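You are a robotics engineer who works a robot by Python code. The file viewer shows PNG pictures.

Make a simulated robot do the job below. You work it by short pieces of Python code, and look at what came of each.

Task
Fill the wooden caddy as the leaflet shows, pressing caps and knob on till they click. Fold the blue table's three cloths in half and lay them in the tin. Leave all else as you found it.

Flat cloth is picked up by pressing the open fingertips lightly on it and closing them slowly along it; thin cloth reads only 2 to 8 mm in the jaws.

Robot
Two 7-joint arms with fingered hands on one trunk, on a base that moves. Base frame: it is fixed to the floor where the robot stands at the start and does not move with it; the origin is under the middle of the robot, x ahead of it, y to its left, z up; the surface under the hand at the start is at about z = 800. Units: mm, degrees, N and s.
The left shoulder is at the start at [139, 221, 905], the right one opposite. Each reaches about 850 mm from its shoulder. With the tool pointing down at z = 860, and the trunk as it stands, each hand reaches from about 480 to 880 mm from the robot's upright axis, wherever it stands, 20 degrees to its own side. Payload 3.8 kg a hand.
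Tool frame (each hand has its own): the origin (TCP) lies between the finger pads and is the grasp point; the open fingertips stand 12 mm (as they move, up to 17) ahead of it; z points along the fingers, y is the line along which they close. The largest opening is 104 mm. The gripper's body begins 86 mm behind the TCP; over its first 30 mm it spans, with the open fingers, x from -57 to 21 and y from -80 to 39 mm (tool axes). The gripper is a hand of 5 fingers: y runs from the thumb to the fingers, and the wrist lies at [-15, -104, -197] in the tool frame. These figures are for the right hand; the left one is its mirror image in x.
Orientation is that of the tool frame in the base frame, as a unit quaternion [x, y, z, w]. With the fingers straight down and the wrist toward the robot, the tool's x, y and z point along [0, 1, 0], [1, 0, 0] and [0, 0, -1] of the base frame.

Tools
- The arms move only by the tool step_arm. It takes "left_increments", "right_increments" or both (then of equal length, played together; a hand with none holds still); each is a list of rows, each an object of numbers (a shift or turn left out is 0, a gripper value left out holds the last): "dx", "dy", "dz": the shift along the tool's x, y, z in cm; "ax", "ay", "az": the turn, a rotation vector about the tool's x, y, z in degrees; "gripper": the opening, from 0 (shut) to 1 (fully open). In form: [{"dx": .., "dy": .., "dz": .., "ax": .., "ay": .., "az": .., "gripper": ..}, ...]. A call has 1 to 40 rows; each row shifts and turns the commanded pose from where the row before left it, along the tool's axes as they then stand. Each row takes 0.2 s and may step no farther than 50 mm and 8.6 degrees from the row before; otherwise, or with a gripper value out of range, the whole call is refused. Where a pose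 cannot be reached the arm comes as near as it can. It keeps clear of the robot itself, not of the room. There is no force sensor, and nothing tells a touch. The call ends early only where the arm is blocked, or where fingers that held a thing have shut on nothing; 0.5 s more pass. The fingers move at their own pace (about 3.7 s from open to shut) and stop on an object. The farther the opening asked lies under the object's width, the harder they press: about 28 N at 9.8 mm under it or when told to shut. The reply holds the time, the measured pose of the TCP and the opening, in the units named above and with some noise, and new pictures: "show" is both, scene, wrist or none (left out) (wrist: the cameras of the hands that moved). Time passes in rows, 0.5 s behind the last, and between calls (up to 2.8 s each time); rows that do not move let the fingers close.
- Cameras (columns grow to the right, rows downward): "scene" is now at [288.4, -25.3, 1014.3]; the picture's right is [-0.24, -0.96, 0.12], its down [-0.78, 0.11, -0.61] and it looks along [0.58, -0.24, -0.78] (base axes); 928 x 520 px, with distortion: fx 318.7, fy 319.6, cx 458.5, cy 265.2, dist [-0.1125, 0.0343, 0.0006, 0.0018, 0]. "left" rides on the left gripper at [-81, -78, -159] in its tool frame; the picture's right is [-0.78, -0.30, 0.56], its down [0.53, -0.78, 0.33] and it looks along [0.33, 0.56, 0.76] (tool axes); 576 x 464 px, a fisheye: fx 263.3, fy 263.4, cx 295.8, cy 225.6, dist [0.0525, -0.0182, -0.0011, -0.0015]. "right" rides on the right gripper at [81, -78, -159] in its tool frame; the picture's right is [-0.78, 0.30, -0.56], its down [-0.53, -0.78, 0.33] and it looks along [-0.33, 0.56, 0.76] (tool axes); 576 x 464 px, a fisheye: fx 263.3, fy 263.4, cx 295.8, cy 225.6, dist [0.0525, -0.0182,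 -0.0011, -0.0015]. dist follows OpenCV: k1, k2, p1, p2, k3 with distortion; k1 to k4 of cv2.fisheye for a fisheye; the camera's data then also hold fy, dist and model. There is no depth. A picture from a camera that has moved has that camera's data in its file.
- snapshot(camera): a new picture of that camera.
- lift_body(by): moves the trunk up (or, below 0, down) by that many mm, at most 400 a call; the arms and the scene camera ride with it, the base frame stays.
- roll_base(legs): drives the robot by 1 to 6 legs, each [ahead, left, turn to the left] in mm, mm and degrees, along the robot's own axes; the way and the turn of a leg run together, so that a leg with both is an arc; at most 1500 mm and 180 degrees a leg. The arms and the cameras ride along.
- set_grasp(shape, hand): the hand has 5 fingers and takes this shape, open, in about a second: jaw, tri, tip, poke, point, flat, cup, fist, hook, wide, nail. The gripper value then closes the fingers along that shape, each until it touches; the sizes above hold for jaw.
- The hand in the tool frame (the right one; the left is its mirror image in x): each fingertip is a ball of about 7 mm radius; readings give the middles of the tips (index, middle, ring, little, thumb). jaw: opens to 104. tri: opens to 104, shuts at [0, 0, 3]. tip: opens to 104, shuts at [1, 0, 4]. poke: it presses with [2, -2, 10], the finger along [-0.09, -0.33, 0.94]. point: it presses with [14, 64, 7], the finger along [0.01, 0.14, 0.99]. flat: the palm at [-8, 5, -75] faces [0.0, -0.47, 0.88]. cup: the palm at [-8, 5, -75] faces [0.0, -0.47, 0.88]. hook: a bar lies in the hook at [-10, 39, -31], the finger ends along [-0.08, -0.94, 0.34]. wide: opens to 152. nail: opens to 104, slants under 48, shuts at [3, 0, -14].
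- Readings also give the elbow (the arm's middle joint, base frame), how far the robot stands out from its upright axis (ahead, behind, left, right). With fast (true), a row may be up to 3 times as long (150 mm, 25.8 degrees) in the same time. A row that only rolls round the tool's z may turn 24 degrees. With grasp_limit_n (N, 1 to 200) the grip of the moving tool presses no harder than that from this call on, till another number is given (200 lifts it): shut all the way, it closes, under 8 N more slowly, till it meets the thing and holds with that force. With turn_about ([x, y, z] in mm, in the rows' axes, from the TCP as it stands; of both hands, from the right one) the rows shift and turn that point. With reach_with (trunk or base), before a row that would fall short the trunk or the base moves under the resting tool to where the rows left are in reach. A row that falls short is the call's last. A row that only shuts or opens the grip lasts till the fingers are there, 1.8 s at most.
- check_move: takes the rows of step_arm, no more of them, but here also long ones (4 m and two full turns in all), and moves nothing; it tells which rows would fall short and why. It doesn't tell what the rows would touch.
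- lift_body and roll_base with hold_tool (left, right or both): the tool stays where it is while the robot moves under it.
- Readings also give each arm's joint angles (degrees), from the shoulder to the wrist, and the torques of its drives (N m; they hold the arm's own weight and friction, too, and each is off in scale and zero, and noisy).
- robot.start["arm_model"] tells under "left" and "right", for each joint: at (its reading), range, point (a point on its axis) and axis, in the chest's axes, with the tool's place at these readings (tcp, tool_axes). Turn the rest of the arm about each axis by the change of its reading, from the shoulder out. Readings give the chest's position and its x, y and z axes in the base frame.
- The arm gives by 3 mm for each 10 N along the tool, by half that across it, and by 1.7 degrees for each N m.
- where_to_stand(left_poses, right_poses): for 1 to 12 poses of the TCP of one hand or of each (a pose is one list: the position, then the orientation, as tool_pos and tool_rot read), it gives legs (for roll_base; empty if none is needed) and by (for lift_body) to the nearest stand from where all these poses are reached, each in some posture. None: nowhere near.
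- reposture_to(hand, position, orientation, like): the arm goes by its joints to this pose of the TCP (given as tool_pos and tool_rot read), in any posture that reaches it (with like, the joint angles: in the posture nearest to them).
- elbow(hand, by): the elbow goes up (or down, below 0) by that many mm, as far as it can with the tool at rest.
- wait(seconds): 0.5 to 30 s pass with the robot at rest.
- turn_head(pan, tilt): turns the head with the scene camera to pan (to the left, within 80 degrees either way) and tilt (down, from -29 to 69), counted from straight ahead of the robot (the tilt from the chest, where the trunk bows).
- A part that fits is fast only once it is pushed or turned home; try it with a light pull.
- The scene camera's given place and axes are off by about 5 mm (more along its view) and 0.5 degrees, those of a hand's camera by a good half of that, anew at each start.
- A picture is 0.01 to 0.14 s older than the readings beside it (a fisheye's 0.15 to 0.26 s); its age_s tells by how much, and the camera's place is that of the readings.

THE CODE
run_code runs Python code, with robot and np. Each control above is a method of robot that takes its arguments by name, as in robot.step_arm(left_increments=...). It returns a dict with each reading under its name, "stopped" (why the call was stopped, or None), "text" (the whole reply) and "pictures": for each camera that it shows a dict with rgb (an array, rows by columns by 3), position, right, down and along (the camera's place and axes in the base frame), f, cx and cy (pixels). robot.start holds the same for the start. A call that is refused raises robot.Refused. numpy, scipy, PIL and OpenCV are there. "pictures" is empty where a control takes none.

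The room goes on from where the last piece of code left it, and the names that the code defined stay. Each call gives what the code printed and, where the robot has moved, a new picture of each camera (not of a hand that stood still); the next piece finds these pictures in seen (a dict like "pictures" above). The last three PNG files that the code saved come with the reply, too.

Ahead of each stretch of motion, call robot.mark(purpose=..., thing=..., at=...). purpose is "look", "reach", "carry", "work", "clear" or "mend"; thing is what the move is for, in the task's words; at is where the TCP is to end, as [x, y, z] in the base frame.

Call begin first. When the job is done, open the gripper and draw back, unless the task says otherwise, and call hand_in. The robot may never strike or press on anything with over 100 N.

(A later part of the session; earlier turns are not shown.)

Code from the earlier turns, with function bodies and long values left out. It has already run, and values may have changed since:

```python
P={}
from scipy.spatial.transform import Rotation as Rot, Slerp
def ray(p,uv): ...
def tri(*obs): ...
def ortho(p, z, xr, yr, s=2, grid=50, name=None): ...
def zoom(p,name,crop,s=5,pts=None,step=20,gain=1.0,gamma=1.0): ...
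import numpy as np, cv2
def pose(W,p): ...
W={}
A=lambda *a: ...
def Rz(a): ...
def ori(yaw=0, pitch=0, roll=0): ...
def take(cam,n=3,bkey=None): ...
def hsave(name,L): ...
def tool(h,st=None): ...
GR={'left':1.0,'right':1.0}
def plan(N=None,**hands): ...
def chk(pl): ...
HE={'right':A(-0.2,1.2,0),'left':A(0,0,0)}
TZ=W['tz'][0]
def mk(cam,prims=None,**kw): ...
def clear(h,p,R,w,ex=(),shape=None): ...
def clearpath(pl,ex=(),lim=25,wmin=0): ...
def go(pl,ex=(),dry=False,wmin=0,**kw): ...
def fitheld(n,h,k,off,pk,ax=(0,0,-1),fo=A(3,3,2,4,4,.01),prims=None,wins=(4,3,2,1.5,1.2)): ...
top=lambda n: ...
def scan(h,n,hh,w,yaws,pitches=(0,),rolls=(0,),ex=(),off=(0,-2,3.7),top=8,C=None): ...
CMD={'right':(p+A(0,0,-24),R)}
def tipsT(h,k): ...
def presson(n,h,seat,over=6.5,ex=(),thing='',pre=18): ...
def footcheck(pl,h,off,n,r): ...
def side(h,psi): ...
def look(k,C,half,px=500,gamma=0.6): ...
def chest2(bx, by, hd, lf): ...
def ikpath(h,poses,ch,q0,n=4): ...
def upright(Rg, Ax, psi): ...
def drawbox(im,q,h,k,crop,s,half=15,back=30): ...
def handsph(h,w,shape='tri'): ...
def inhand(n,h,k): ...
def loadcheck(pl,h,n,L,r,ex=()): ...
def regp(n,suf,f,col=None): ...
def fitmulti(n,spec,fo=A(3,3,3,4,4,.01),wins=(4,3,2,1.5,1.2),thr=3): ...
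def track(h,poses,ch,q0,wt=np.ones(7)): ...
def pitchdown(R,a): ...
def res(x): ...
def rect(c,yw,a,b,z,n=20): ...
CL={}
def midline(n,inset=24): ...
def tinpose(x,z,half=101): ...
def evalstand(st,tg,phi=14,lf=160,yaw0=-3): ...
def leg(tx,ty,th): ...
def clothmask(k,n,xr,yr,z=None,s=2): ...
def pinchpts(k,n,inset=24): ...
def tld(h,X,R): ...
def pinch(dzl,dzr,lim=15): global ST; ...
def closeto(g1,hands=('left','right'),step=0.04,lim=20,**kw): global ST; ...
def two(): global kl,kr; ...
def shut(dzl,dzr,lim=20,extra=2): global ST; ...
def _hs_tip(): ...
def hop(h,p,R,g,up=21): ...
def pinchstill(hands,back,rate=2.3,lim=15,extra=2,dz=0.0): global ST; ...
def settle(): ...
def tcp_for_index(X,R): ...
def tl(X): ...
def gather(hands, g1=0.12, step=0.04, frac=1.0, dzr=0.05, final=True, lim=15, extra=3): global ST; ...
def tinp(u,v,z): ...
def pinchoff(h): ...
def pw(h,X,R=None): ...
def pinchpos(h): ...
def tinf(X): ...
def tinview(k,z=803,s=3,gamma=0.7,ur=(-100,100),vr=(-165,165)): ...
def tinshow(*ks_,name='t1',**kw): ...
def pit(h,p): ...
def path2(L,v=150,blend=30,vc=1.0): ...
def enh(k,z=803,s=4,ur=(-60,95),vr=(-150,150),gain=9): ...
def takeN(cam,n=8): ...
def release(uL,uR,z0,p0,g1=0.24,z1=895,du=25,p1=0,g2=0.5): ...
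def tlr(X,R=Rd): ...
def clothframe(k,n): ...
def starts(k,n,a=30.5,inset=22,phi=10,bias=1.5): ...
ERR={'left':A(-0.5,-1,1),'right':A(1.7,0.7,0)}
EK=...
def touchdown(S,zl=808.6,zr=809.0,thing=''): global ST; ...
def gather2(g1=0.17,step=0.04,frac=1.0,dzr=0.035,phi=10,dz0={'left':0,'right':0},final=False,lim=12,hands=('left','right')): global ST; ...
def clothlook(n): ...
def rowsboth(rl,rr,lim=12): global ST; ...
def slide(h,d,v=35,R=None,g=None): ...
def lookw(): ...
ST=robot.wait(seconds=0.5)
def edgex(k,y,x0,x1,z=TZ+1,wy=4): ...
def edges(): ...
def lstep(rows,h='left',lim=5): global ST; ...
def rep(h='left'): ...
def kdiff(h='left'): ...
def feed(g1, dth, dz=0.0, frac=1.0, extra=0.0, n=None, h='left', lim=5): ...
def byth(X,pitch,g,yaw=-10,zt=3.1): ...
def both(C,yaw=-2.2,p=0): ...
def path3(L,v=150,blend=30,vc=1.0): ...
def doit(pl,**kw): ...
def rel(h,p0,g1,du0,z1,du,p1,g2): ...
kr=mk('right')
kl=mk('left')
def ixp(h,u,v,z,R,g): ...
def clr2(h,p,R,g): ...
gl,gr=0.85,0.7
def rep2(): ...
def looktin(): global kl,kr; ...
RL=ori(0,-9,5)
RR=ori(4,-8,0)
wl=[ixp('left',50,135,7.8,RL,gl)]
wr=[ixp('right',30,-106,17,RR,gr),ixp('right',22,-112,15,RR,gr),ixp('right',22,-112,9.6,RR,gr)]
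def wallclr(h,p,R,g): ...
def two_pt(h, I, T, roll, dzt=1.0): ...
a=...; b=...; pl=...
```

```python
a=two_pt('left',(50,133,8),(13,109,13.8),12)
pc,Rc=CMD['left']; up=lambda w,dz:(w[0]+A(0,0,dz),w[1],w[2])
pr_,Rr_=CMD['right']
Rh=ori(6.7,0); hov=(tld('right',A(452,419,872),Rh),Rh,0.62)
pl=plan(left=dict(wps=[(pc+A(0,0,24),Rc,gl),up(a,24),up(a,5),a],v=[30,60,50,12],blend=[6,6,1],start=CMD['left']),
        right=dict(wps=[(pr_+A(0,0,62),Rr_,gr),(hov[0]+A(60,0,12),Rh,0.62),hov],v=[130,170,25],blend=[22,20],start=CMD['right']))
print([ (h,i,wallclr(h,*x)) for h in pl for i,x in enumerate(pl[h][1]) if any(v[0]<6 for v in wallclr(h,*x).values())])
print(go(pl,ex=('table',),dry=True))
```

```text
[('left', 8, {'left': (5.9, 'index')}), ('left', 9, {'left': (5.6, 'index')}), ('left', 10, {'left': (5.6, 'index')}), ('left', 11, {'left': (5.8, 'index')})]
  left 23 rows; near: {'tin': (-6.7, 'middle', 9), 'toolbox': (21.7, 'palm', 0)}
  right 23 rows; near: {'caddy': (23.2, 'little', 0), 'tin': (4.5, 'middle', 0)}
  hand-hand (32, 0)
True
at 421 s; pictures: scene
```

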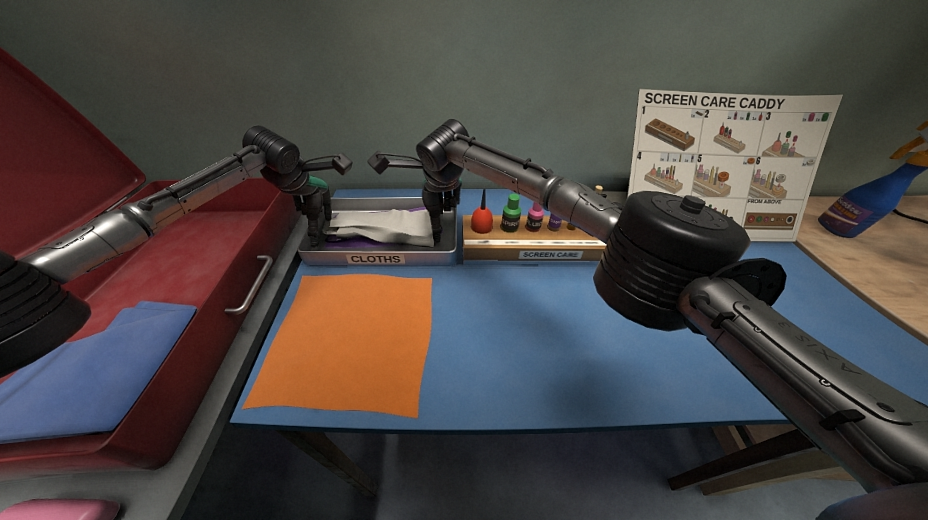

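```python
robot.mark(purpose="reach", thing="white cloth", at=a[0].round().tolist())
doit(pl)
def rep3(h='left'):
    T=np.array(ST[h+'_fingertips']); p,R=tool(h)
    print(h,[((p+ERR[h]+R@(A(*HE[h])+T[i])-tinp(0,0,TZ))@Rz(-2.2)).round(1) for i in(0,4)],'miss',p-CMD[h][0],'w',ST[h+'_width'],T[0],T[4],ST[h+'_joint torques'])
rep3()
settle(); kr=mk('right'); kl=take('left'); W['e_'+kl]=W['e_L274'].copy(); ks=take('scene'); W['e_'+ks]=W['e_S267'].copy()
tinshow(kl,ks)
hsave('z1',[zoom(P[kl],None,(230,170,400,340),s=5,step=10,gamma=0.6)])
```

```text
left 23 rows; near: {'tin': (-6.7, 'middle', 9), 'toolbox': (21.7, 'palm', 0)}
  right 23 rows; near: {'caddy': (23.2, 'little', 0), 'tin': (4.5, 'middle', 0)}
  hand-hand (32, 0)
  left miss [0.61 0.27 2.78] [-0.01 -0.3   0.07]
  right miss [-1.2  -1.74 -0.33] [-0.07 -0.25  0.27]
  left [736.6 621.3 817.6] w 28.0 q [89.3, 19.7, -80.3, 40.7, 46.8, -76.1, 54.2] elb [366.0, 656.1, 1055.1]
  right [446.8 416.3 872.6] w 67.2 q [91.6, 22.3, -88.9, 119.2, 44.3, -90.2, 86.7] elb [340.9, 60.1, 1061.9]
  t 425.8 stopped None chest [35.5, 376.1, 1113.8]
left [array([ 49.2, 133. ,  10.9]), array([ 14.7, 109.8,  16.1])] miss [0.61 0.27 2.78] w 28.0 [ 0.5 20.3  4.3] [  0.  -21.6   3.3] [12.24, 1.59, 2.09, 0.82, 0.01, 0.29, 0.07]
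R282 e [ 0.9   2.25 -0.23  0.14 -0.08  0.07] {'R282': (113, 0.07)} sd [0.19 0.21 0.31 0.08 0.12 0.05]
at 426 s; pictures: scene, right, left, t1.png, z1.png
```

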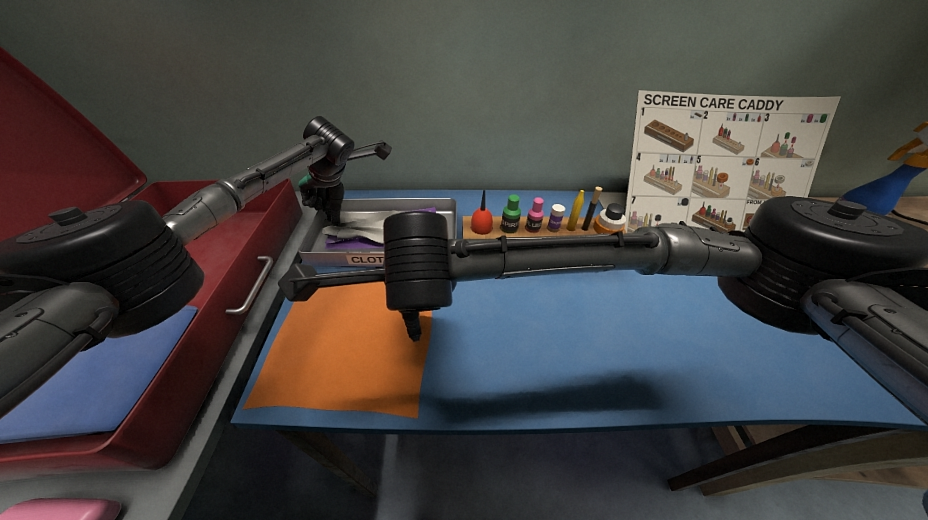

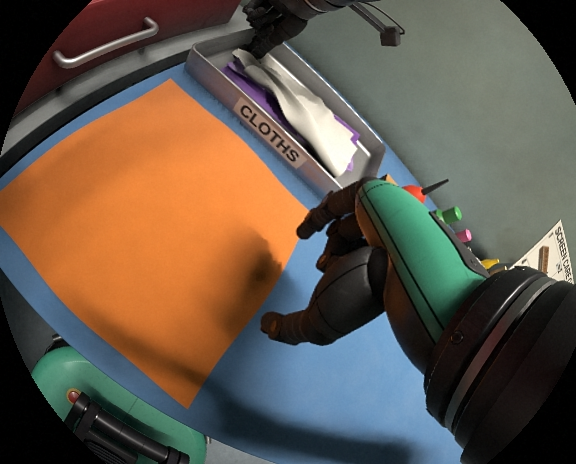

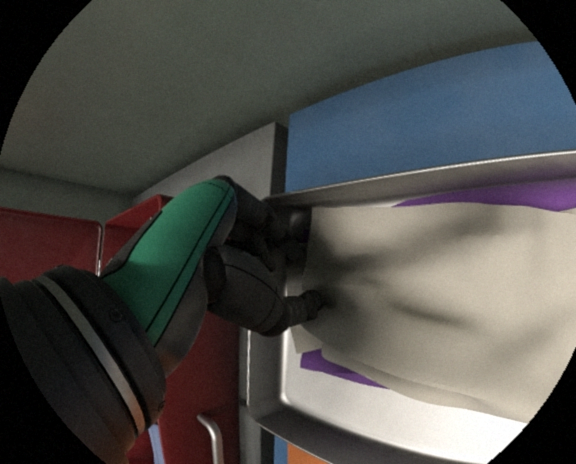

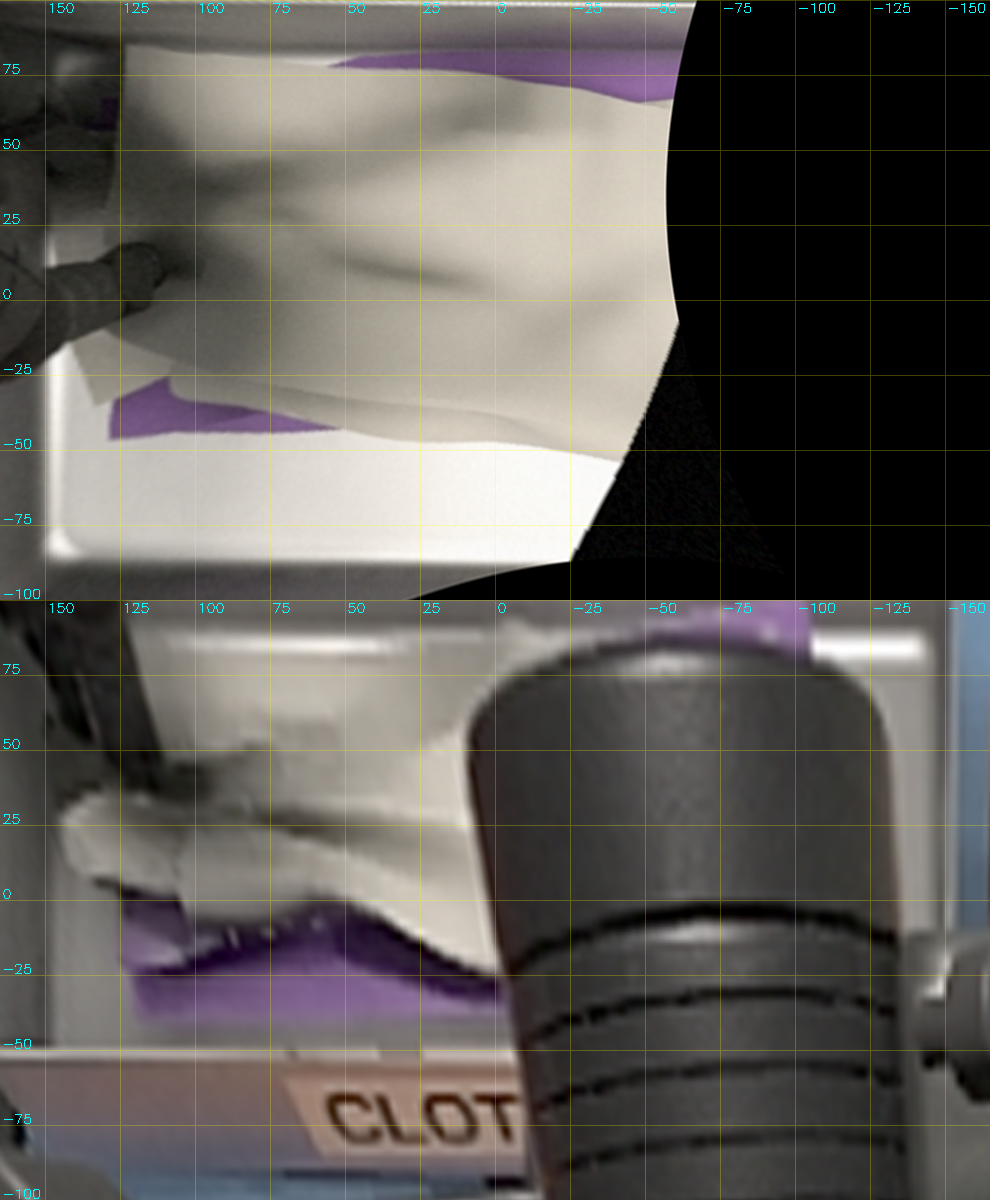

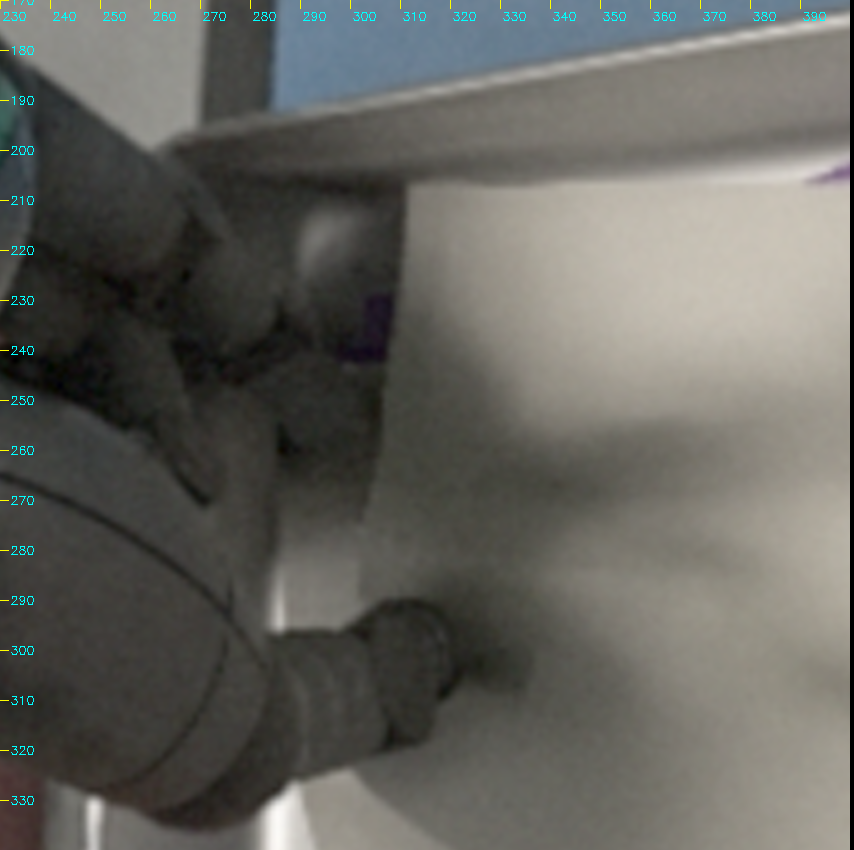

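```python
a2=two_pt('left',(50,133,8.2),(13.5,109.3,15.6),12); a2=(a2[0],a2[1],GR['left'])
pl=plan(left=dict(wps=[a2],v=6,start=CMD['left']),N=2)
robot.mark(purpose="work", thing="white cloth", at=a2[0].round().tolist())
doit(pl); rep3()
```

```text
left 2 rows; near: {'tin': (-5.4, 'middle', 1)}
  hand-hand (205, 0)
  left miss [0.06 0.11 2.62] [-0.03 -0.16  0.07]
  left [736.5 621.4 818.4] w 29.7 q [89.8, 17.8, -79.4, 36.2, 48.4, -76.2, 51.0] elb [368.7, 646.0, 1057.0]
  t 426.7 stopped None chest [35.6, 375.8, 1113.7]
left [array([ 50.9, 134. ,  10.9]), array([ 14.5, 109.8,  17.8])] miss [0.06 0.11 2.62] w 29.7 [ 0.3 22.7  4. ] [  0.  -21.6   3.3] [12.35, 1.89, 1.71, 0.71, -0.27, 0.36, 0.07]
at 427 s; pictures: scene
```

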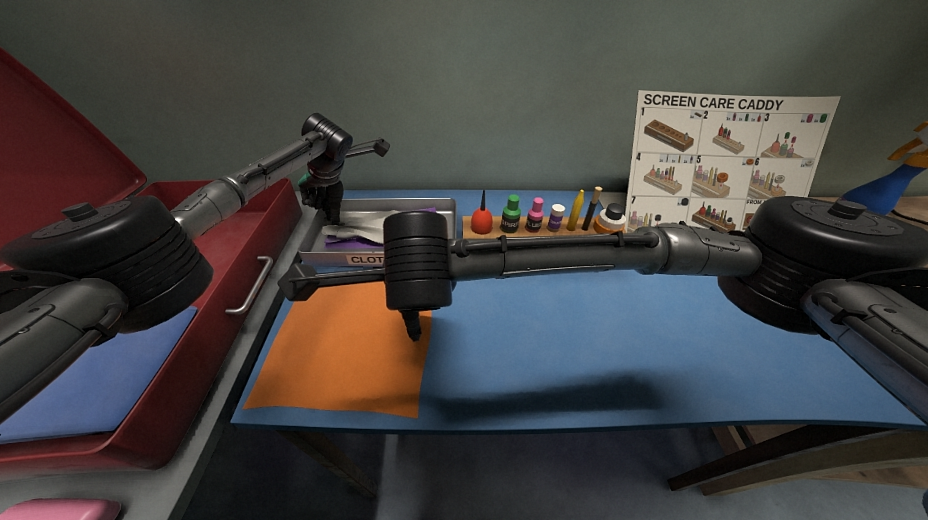

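```python
a2=two_pt('left',(50,133.5,10.0),(13.5,109.5,13.0),12); a2=(a2[0],a2[1],GR['left'])
pl=plan(left=dict(wps=[a2],v=6,start=CMD['left']),N=3)
doit(pl); rep3()
```

```text
left 3 rows; near: {'tin': (-5.2, 'middle', 0)}
  hand-hand (188, 2)
  left miss [ 0.69 -0.12  1.74] [ 0.07 -0.19 -0.09]
  left [736.6 621.2 817.2] w 31.1 q [88.6, 22.3, -81.5, 47.0, 43.4, -76.4, 59.3] elb [363.0, 669.0, 1051.0]
  t 427.8 stopped None chest [35.9, 376.1, 1113.8]
left [array([ 52.5, 135.1,  12.3]), array([ 15. , 109.8,  14.4])] miss [ 0.69 -0.12  1.74] w 31.1 [ 0.6 23.7  3.6] [  0.  -21.6   3.3] [13.11, 1.0, 3.01, 0.57, -0.21, 0.11, -0.02]
at 428 s; pictures: scene, left
```

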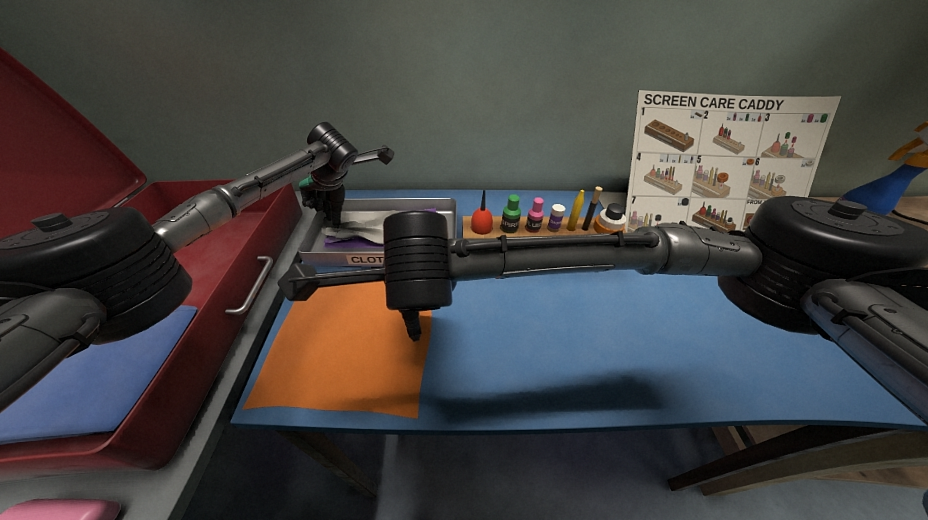

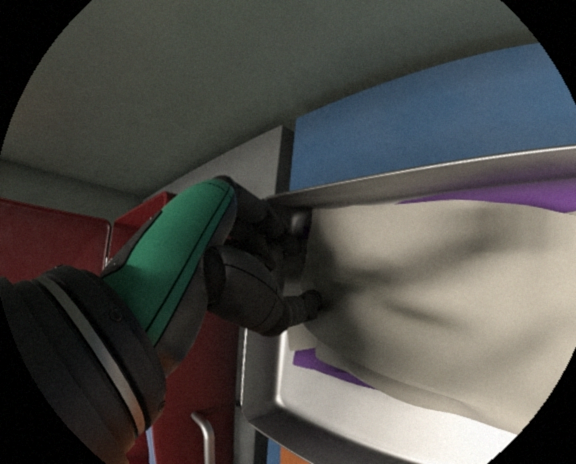

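```python
a2=two_pt('left',(50,133.5,9.6),(13.5,109.5,13.5),12); a2=(a2[0],a2[1],GR['left'])
m=two_pt('left',(50,133.5,9.6),(-2,116,13.5),12); b=two_pt('left',(50,133.5,9.6),(-18,123,13.7),12)
pl=plan(left=dict(wps=[a2,m,b],v=[5,10,10],blend=[0,3],start=CMD['left']))
robot.mark(purpose="work", thing="white cloth", at=b[0].round().tolist())
doit(pl); rep3()
settle(); kl=take('left'); W['e_'+kl]=W['e_L274'].copy(); ks=take('scene'); W['e_'+ks]=W['e_S267'].copy()
tinshow(kl,ks)
hsave('z1',[zoom(P[kl],None,(230,170,400,380),s=4.5,step=10,gamma=0.6)])
```

```text
left 12 rows; near: {'tin': (-4.7, 'middle', 0)}
  hand-hand (177, 11)
  left miss [0.95 0.68 1.3 ] [ 0.04 -0.19  0.2 ]
  left [721.6 629.2 816.9] w 46.5 q [87.0, 36.7, -82.1, 66.3, 48.2, -65.7, 42.2] elb [335.0, 736.8, 1050.0]
  t 430.7 stopped None chest [36.4, 376.2, 1113.4]
left [array([ 47.4, 133.8,  11.4]), array([-10. , 123.6,  13.7])] miss [0.95 0.68 1.3 ] w 46.5 [ 0.1 30.2  3.9] [ -1.1 -28.1   3.8] [12.73, 1.73, 4.74, 0.76, -0.11, 0.23, -0.02]
at 431 s; pictures: scene, left, t1.png, z1.png
```

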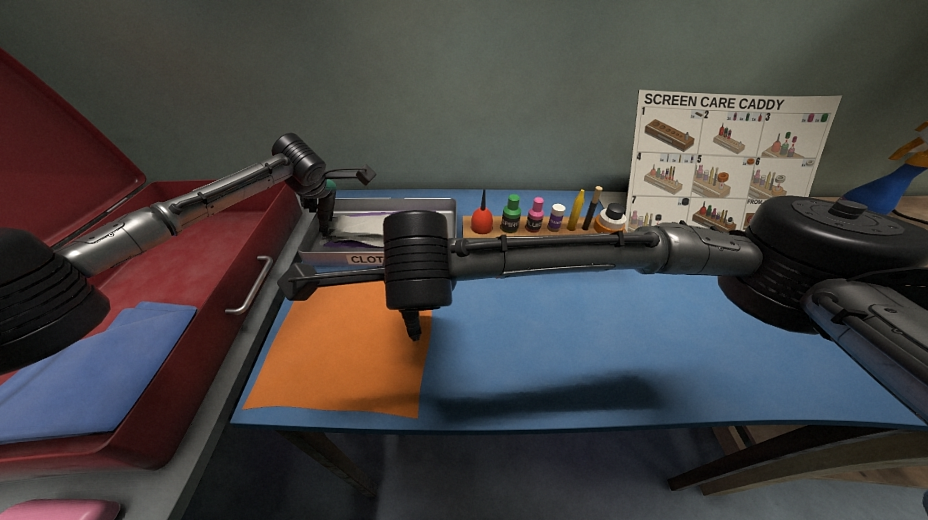

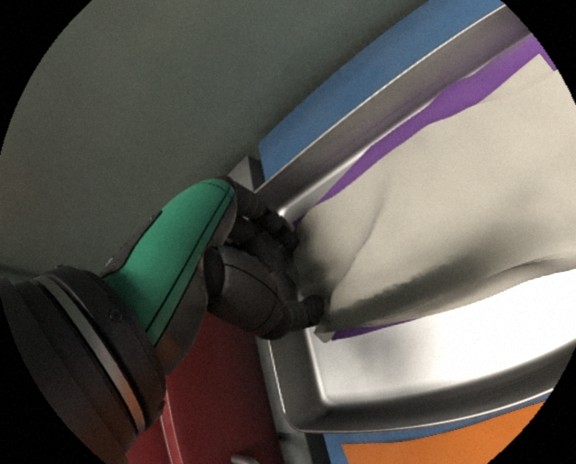

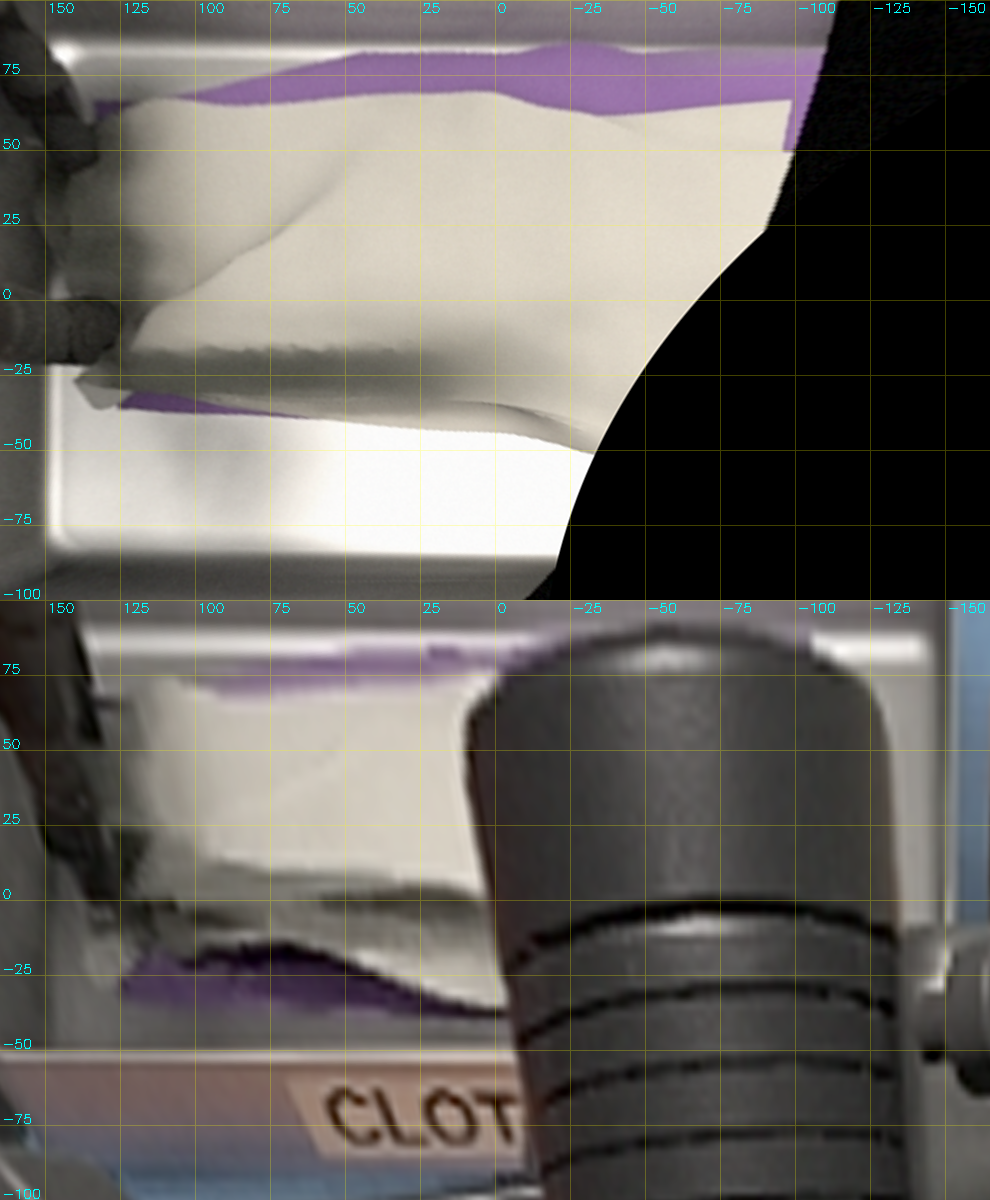

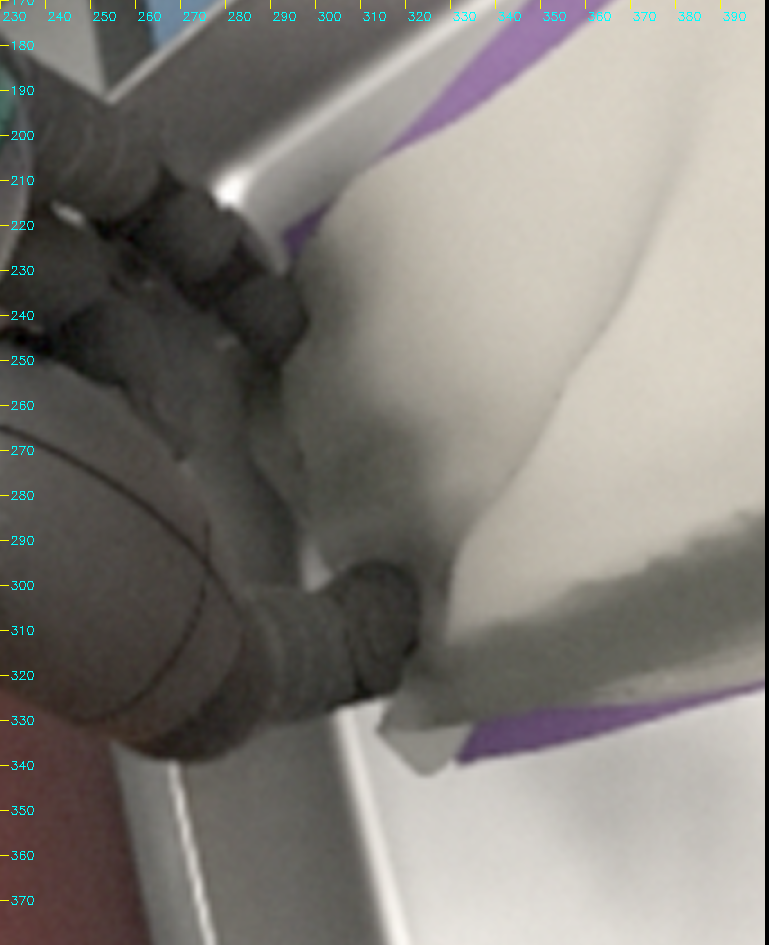

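```python
pc,Rc=CMD['left']; Rh=ori(-10,0)
w=(tld('left',tinp(-25,112,885),Rh),Rh,0.62)
pl=plan(left=dict(wps=[(pc+A(0,-1,12),Rc,GR['left']),(pc+A(-4,-4,50),Rc,0.58),w],v=[40,90,120],blend=[4,14],start=CMD['left']))
robot.mark(purpose="clear", thing="white cloth", at=w[0].round().tolist())
doit(pl)
settle(); kl=mk('left'); ks=take('scene'); W['e_'+ks]=W['e_S267'].copy(); kr=take('right'); W['e_'+kr]=W['e_R282'].copy()
tinshow(kl,kr)
hsave('z1',[zoom(P[kl],None,(240,60,576,380),s=3.4,step=20,gamma=0.7)])
```

```text
left 10 rows; near: {'tin': (-2.3, 'index', 0)}
  hand-hand (176, 7)
  left miss [ 0.09  0.13 -0.54] [-0.09 -0.07  0.34]
  left [678.5 615.4 885.4] w 62.3 q [87.3, 52.9, -74.7, 85.5, 65.2, -60.0, 27.7] elb [288.0, 804.0, 1065.9]
  t 433.4 stopped None chest [36.9, 376.4, 1112.6]
L287 e [ 1.85 -0.44  1.25  0.08 -0.1  -0.  ] {'L287': (41, 0.09)} sd [0.57 0.74 0.93 0.25 0.37 0.08]
at 433 s; pictures: scene, left, t1.png, z1.png
```

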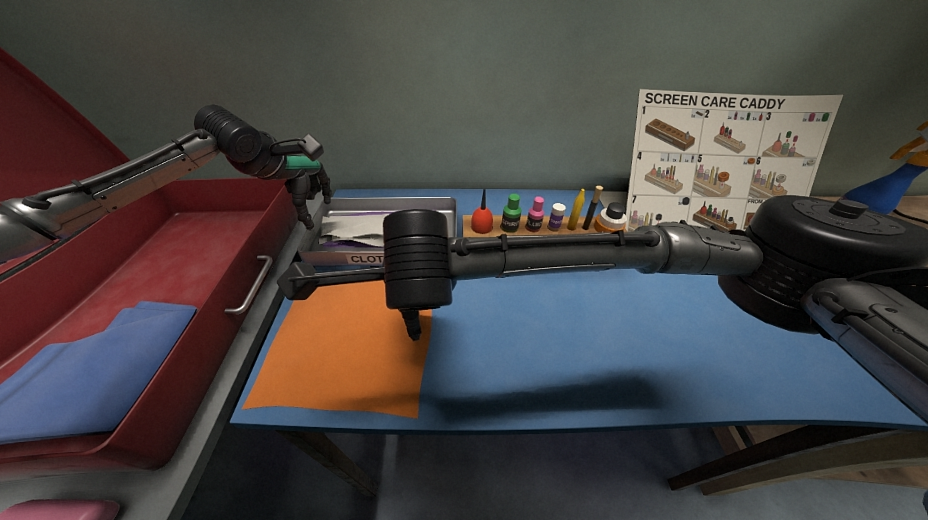

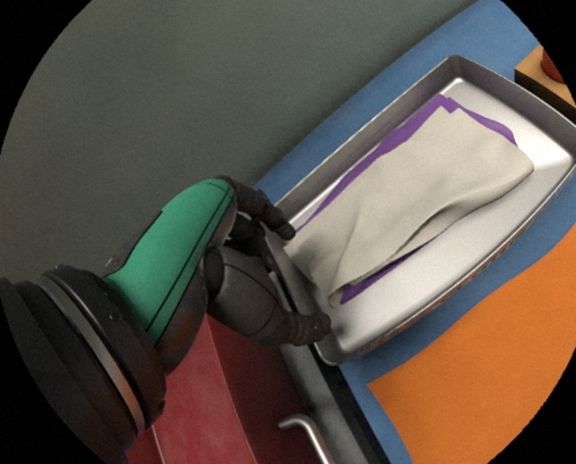

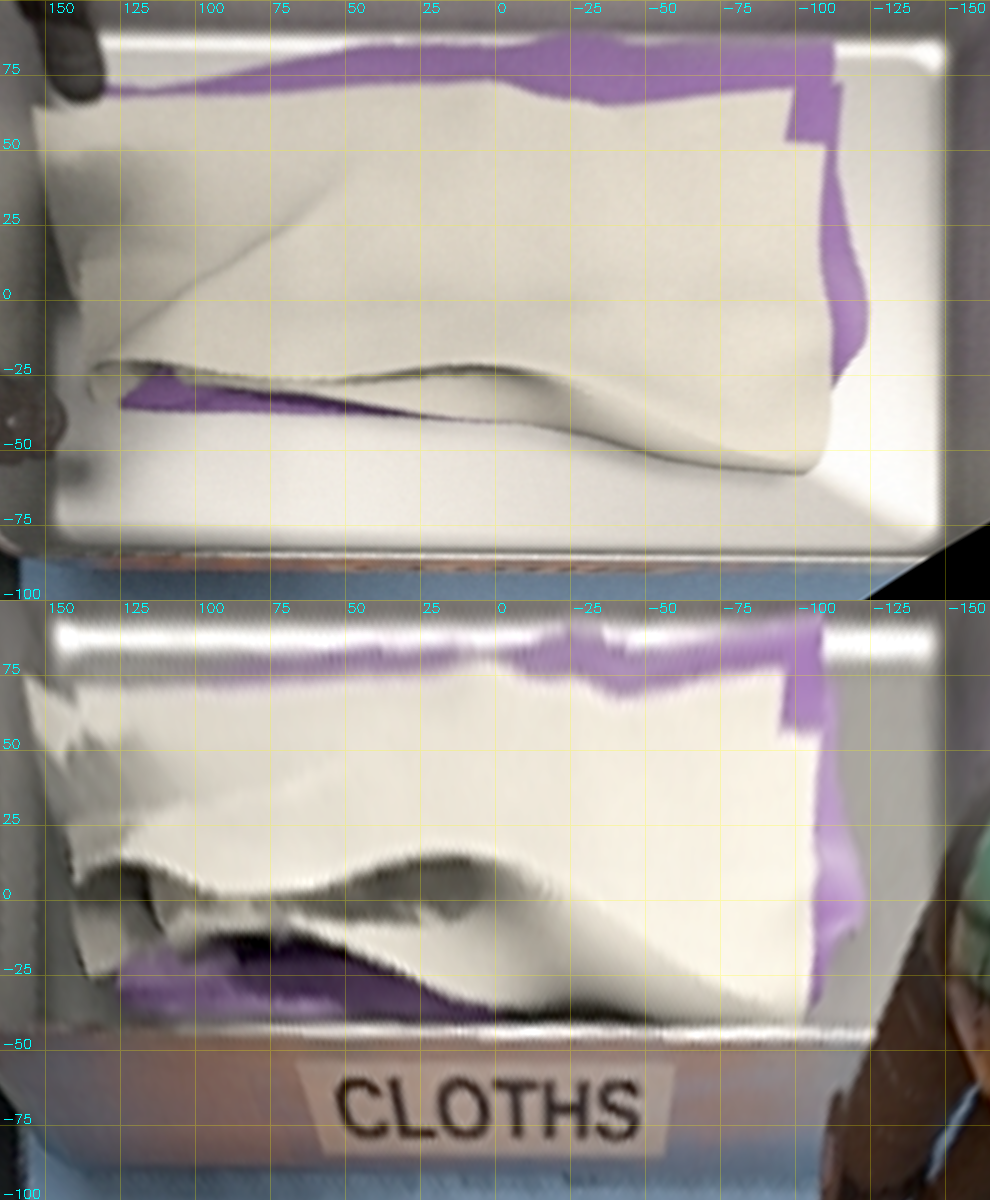

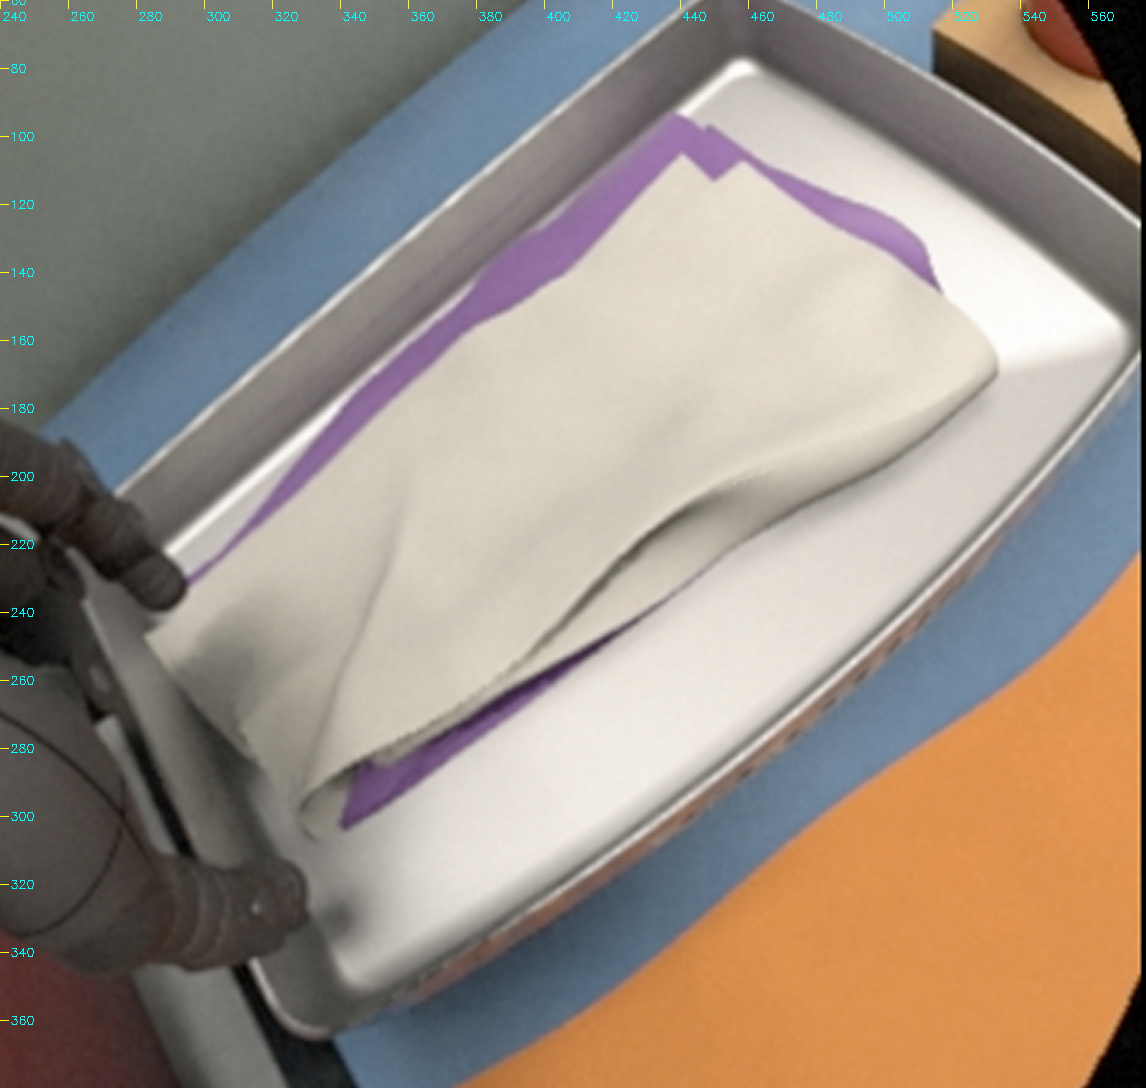

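```python
qs,qr,ql=[pose(W,P[k]) for k in(ks,kr,kl)]
hsave('z1',[zoom(P[kr],None,(30,0,200,110),s=5,step=10,gamma=0.7),zoom(P[ks],None,(200,235,310,335),s=5.5,step=10,gamma=0.7)])
print(CL['orange'])
for yw in(-13.3,-8):
    R=ori(yw,0); p=tld('left',A(464,631,809.5),R)
    print(yw,{k:v for k,v in clear('left',p,R,55,('table',),'tip').items() if v[0]<60})
hsave('o1',[ortho(q,TZ+1,(300,620),(370,700),s=2.5,grid=50) for q in(qr,qs)])
```

```text
[[590.47 646.12]
 [575.77 395.74]
 [322.95 412.82]
 [337.29 662.72]]
-13.3 {'toolbox': (16.8, 'palm')}
-8 {'toolbox': (16.2, 'palm')}
at 433 s; pictures: z1.png, o1.png
```

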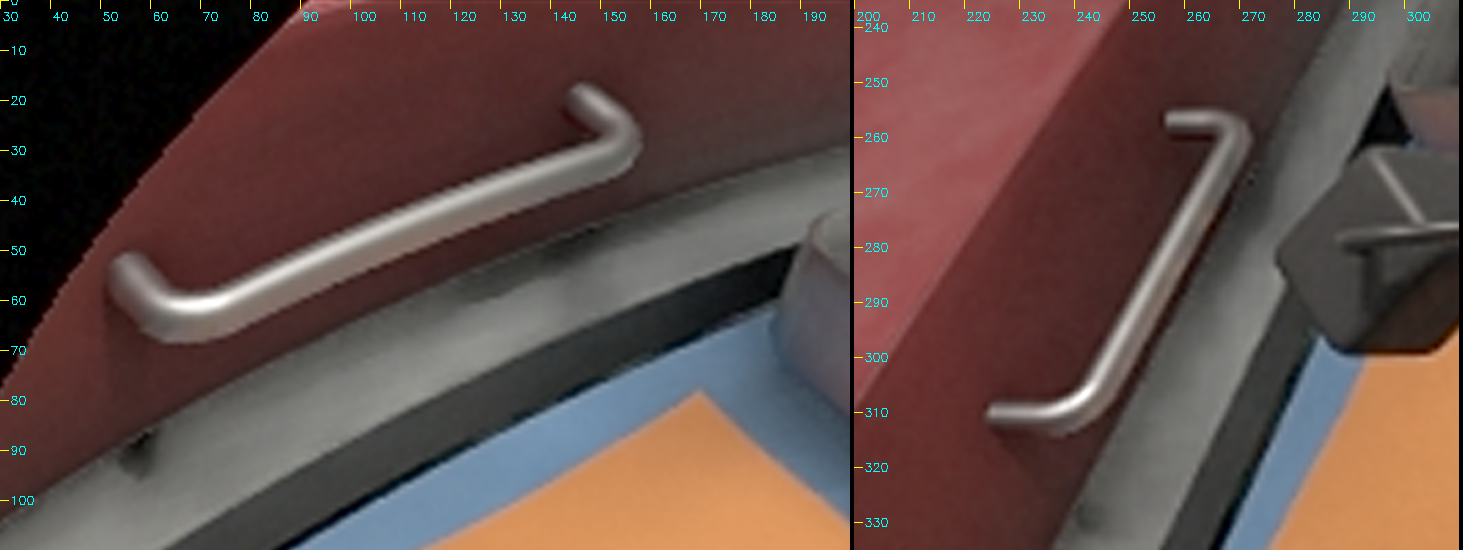

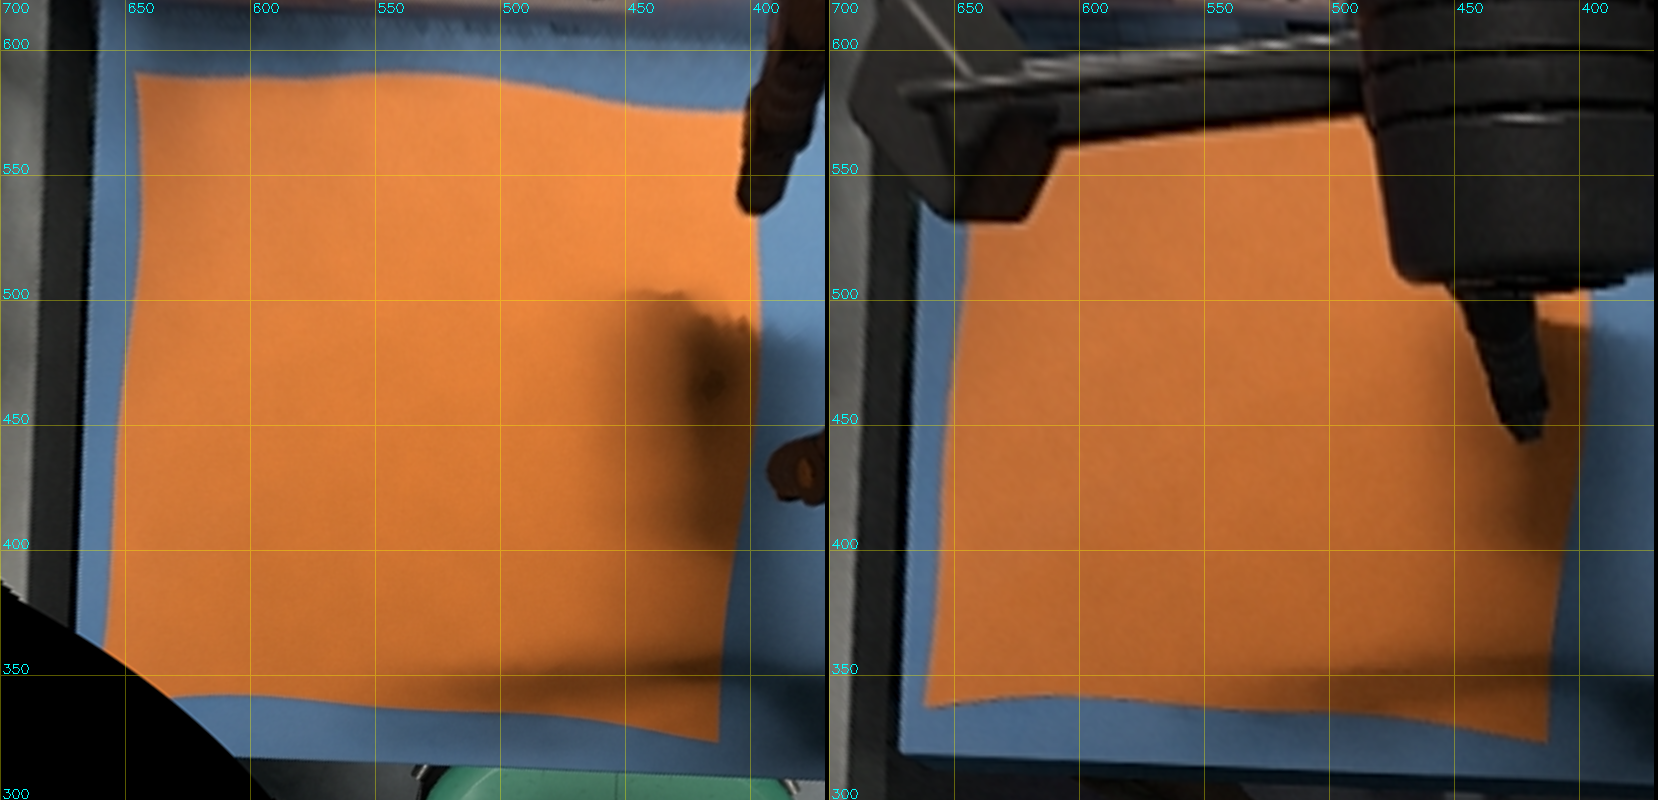

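```python
H1=tri((qr,A(64,64)),(qs,A(240,310))); H2=tri((qr,A(154,28)),(qs,A(269,259))); H3=tri((qr,A(55,54)),(qs,A(225,310)))
print(H1,H2,H3)
for y in(630,422):
    print(y,edgex(ks,y,315,380),edgex(kr,y,315,380),edgex(kr,y,540,600))
def handleclr(p,R,g):
    nm,C,r=handsph('left',g*103,'tip'); X=p+C@R.T; a,b=H1[0],H2[0]; t=np.clip((X-a)@(b-a)/((b-a)@(b-a)),0,1); d=np.linalg.norm(X-(a+t[:,None]*(b-a)),axis=1)-r-5
    return round(float(d.min()),1),nm[d.argmin()]
for x in(450,464,480):
    R=ori(-13.3,0); p=tld('left',A(x,629,809.5),R); print(x,handleclr(p,R,0.5))
```

```text
(array([468.5 , 690.81, 854.41]), [[0.1, -0.3], [0.1, 0.1]]) (array([577.29, 682.34, 858.36]), [[-0.3, 0.1], [0.1, -0.1]]) (array([475.11, 723.56, 845.74]), [[0.3, -0.6], [0.1, 0.4]])
630 340.8 341.5 589.5
422 324.2 324.5 575.8
450 (7.7, 'little')
464 (6.5, 'little')
480 (5.2, 'little')
at 433 s; pictures: none, as the robot has not moved
```

```python
def orr(yaw,pitch,roll):
    R0=ori(yaw,pitch,0); return Rot.from_rotvec(R0[:,1]*np.radians(roll)).as_matrix()@R0
ROL={'left':7,'right':4}; YAW={'left':-13,'right':9}; CEN={'left':A(465.2,625,0),'right':A(450,423,0)}
ERR['left']=A(0,-1.3,1.0); ERR['right']=A(0.9,2.2,-0.2)
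HOV={}
for h in('left','right'):
    R=orr(YAW[h],0,ROL[h]); HOV[h]=(tld(h,CEN[h]+A(0,0,TZ+14)-R@A(0,0,3.6),R),R,0.5)
    print(h,HOV[h][0],R[:,2])
print(handleclr(HOV['left'][0]-A(0,0,7),HOV['left'][1],0.5),handleclr(HOV['left'][0]+A(12,0,-7),HOV['left'][1],0.2))
pl=plan(left=dict(wps=[(HOV['left'][0]+A(40,-8,60),HOV['left'][1],0.5),(HOV['left'][0]+A(0,0,22),HOV['left'][1],0.5),HOV['left']],v=[170,120,60],blend=[25,10],start=CMD['left']),
        right=dict(wps=[HOV['right']],v=40,start=CMD['right']))
print(min(handleclr(*x)[0] for x in pl['left'][1]))
print(go(pl,ex=('table',),dry=True))
```

```text
left [465.   627.14 818.64] [ 0.03  0.12 -0.99]
right [446.22 421.21 818.06] [-0.01  0.07 -1.  ]
(18.5, 'little') (17.5, 'little')
21.0
  left 12 rows; near: {}
  right 12 rows; near: {}
  hand-hand (74, 7)
True
at 433 s; pictures: scene
```

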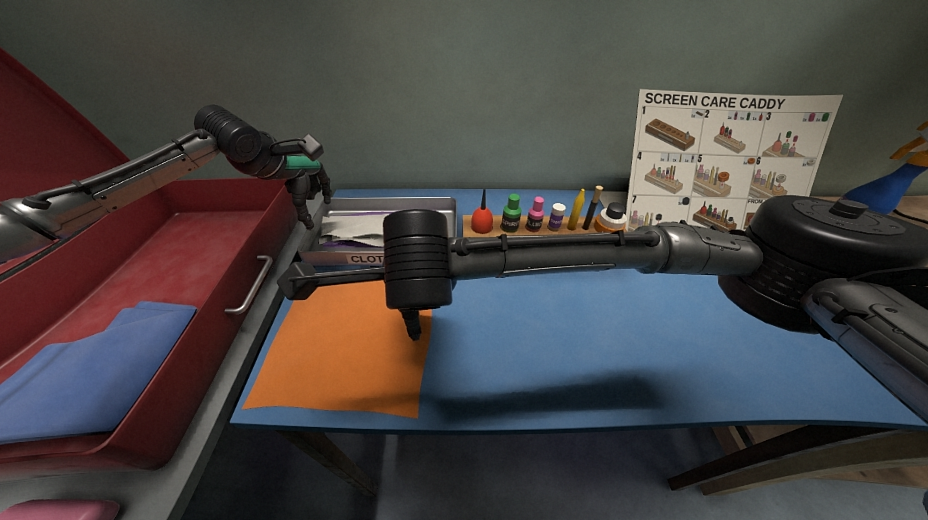

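```python
for uv in((146,183),(290,179),(160,468)):
    v=ray(qs,A(*uv))[0]; print(uv,qs['position']+v*(900-qs['position'][2])/v[2])
v=ray(qs,A(146,183))[0]; hy=(qs['position']+v*(900-qs['position'][2])/v[2])[1]
if hy>970:
    robot.mark(purpose="reach", thing="orange cloth", at=HOV['right'][0].round().tolist())
    doit(pl,grasp_limit_n=5)
    settle(); EK['right']=mk('right'); EK['left']=mk('left'); kr,kl=EK['right'],EK['left']
    rep('left'); rep('right'); print(kdiff('left')[0],kdiff('right')[0])
    hsave('o1',[ortho(pose(W,P[k]),TZ+1,(300,620),(370,700),s=2.4,grid=50) for k in(kr,kl)])
```

```text
(146, 183) [ 791.75 1038.84  900.  ]
(290, 179) [777.76 697.35 900.  ]
(160, 468) [244.88 652.57 900.  ]
  left 12 rows; near: {}
  right 12 rows; near: {}
  hand-hand (74, 7)
  left miss [ 0.1  -0.24  0.16] [-0.02  0.37  0.41]
  right miss [ 0.08 -1.01 -0.66] [-0.01 -0.09  0.42]
  left [465.1 626.9 818.8] w 52.5 q [73.9, 84.5, -80.8, 134.6, 42.6, -58.0, 51.0] elb [148.2, 881.0, 1084.9]
  right [446.3 420.2 817.4] w 52.1 q [86.0, 25.1, -93.6, 118.5, 36.6, -80.7, 87.7] elb [329.9, 46.9, 1033.9]
  t 436.2 stopped None chest [36.2, 376.0, 1114.0]
R290 e [ 1.12  2.5  -0.1   0.07 -0.1   0.04] {'R290': (105, 0.15)} sd [0.13 0.18 0.34 0.09 0.12 0.06]
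L291 e [-0.34 -1.7   0.9  -0.5   0.27  0.1 ] {'L291': (71, 0.11)} sd [0.15 0.34 0.36 0.15 0.14 0.09]
left w 52.5 miss [ 0.1  -0.24  0.16] tips [-0.1 34.   4. ] [  0.2 -33.5   2.6] world [498.07 616.89  13.36] [432.22 631.63  15.38] tq [6.41, 5.45, 5.7, 1.08, -0.55, 0.5, 0.03] 436.2
right w 52.1 miss [ 0.08 -1.01 -0.66] tips [-0.8 33.   4.1] [ -0.7 -34.    3.1] world [482.99 426.98  13.  ] [416.9  416.    13.78] tq [11.18, -0.33, 5.34, 1.07, -0.45, 0.08, 0.1] 436.2
2.196964786894369 0.7110988323479828
at 436 s; pictures: scene, right, left, o1.png
```

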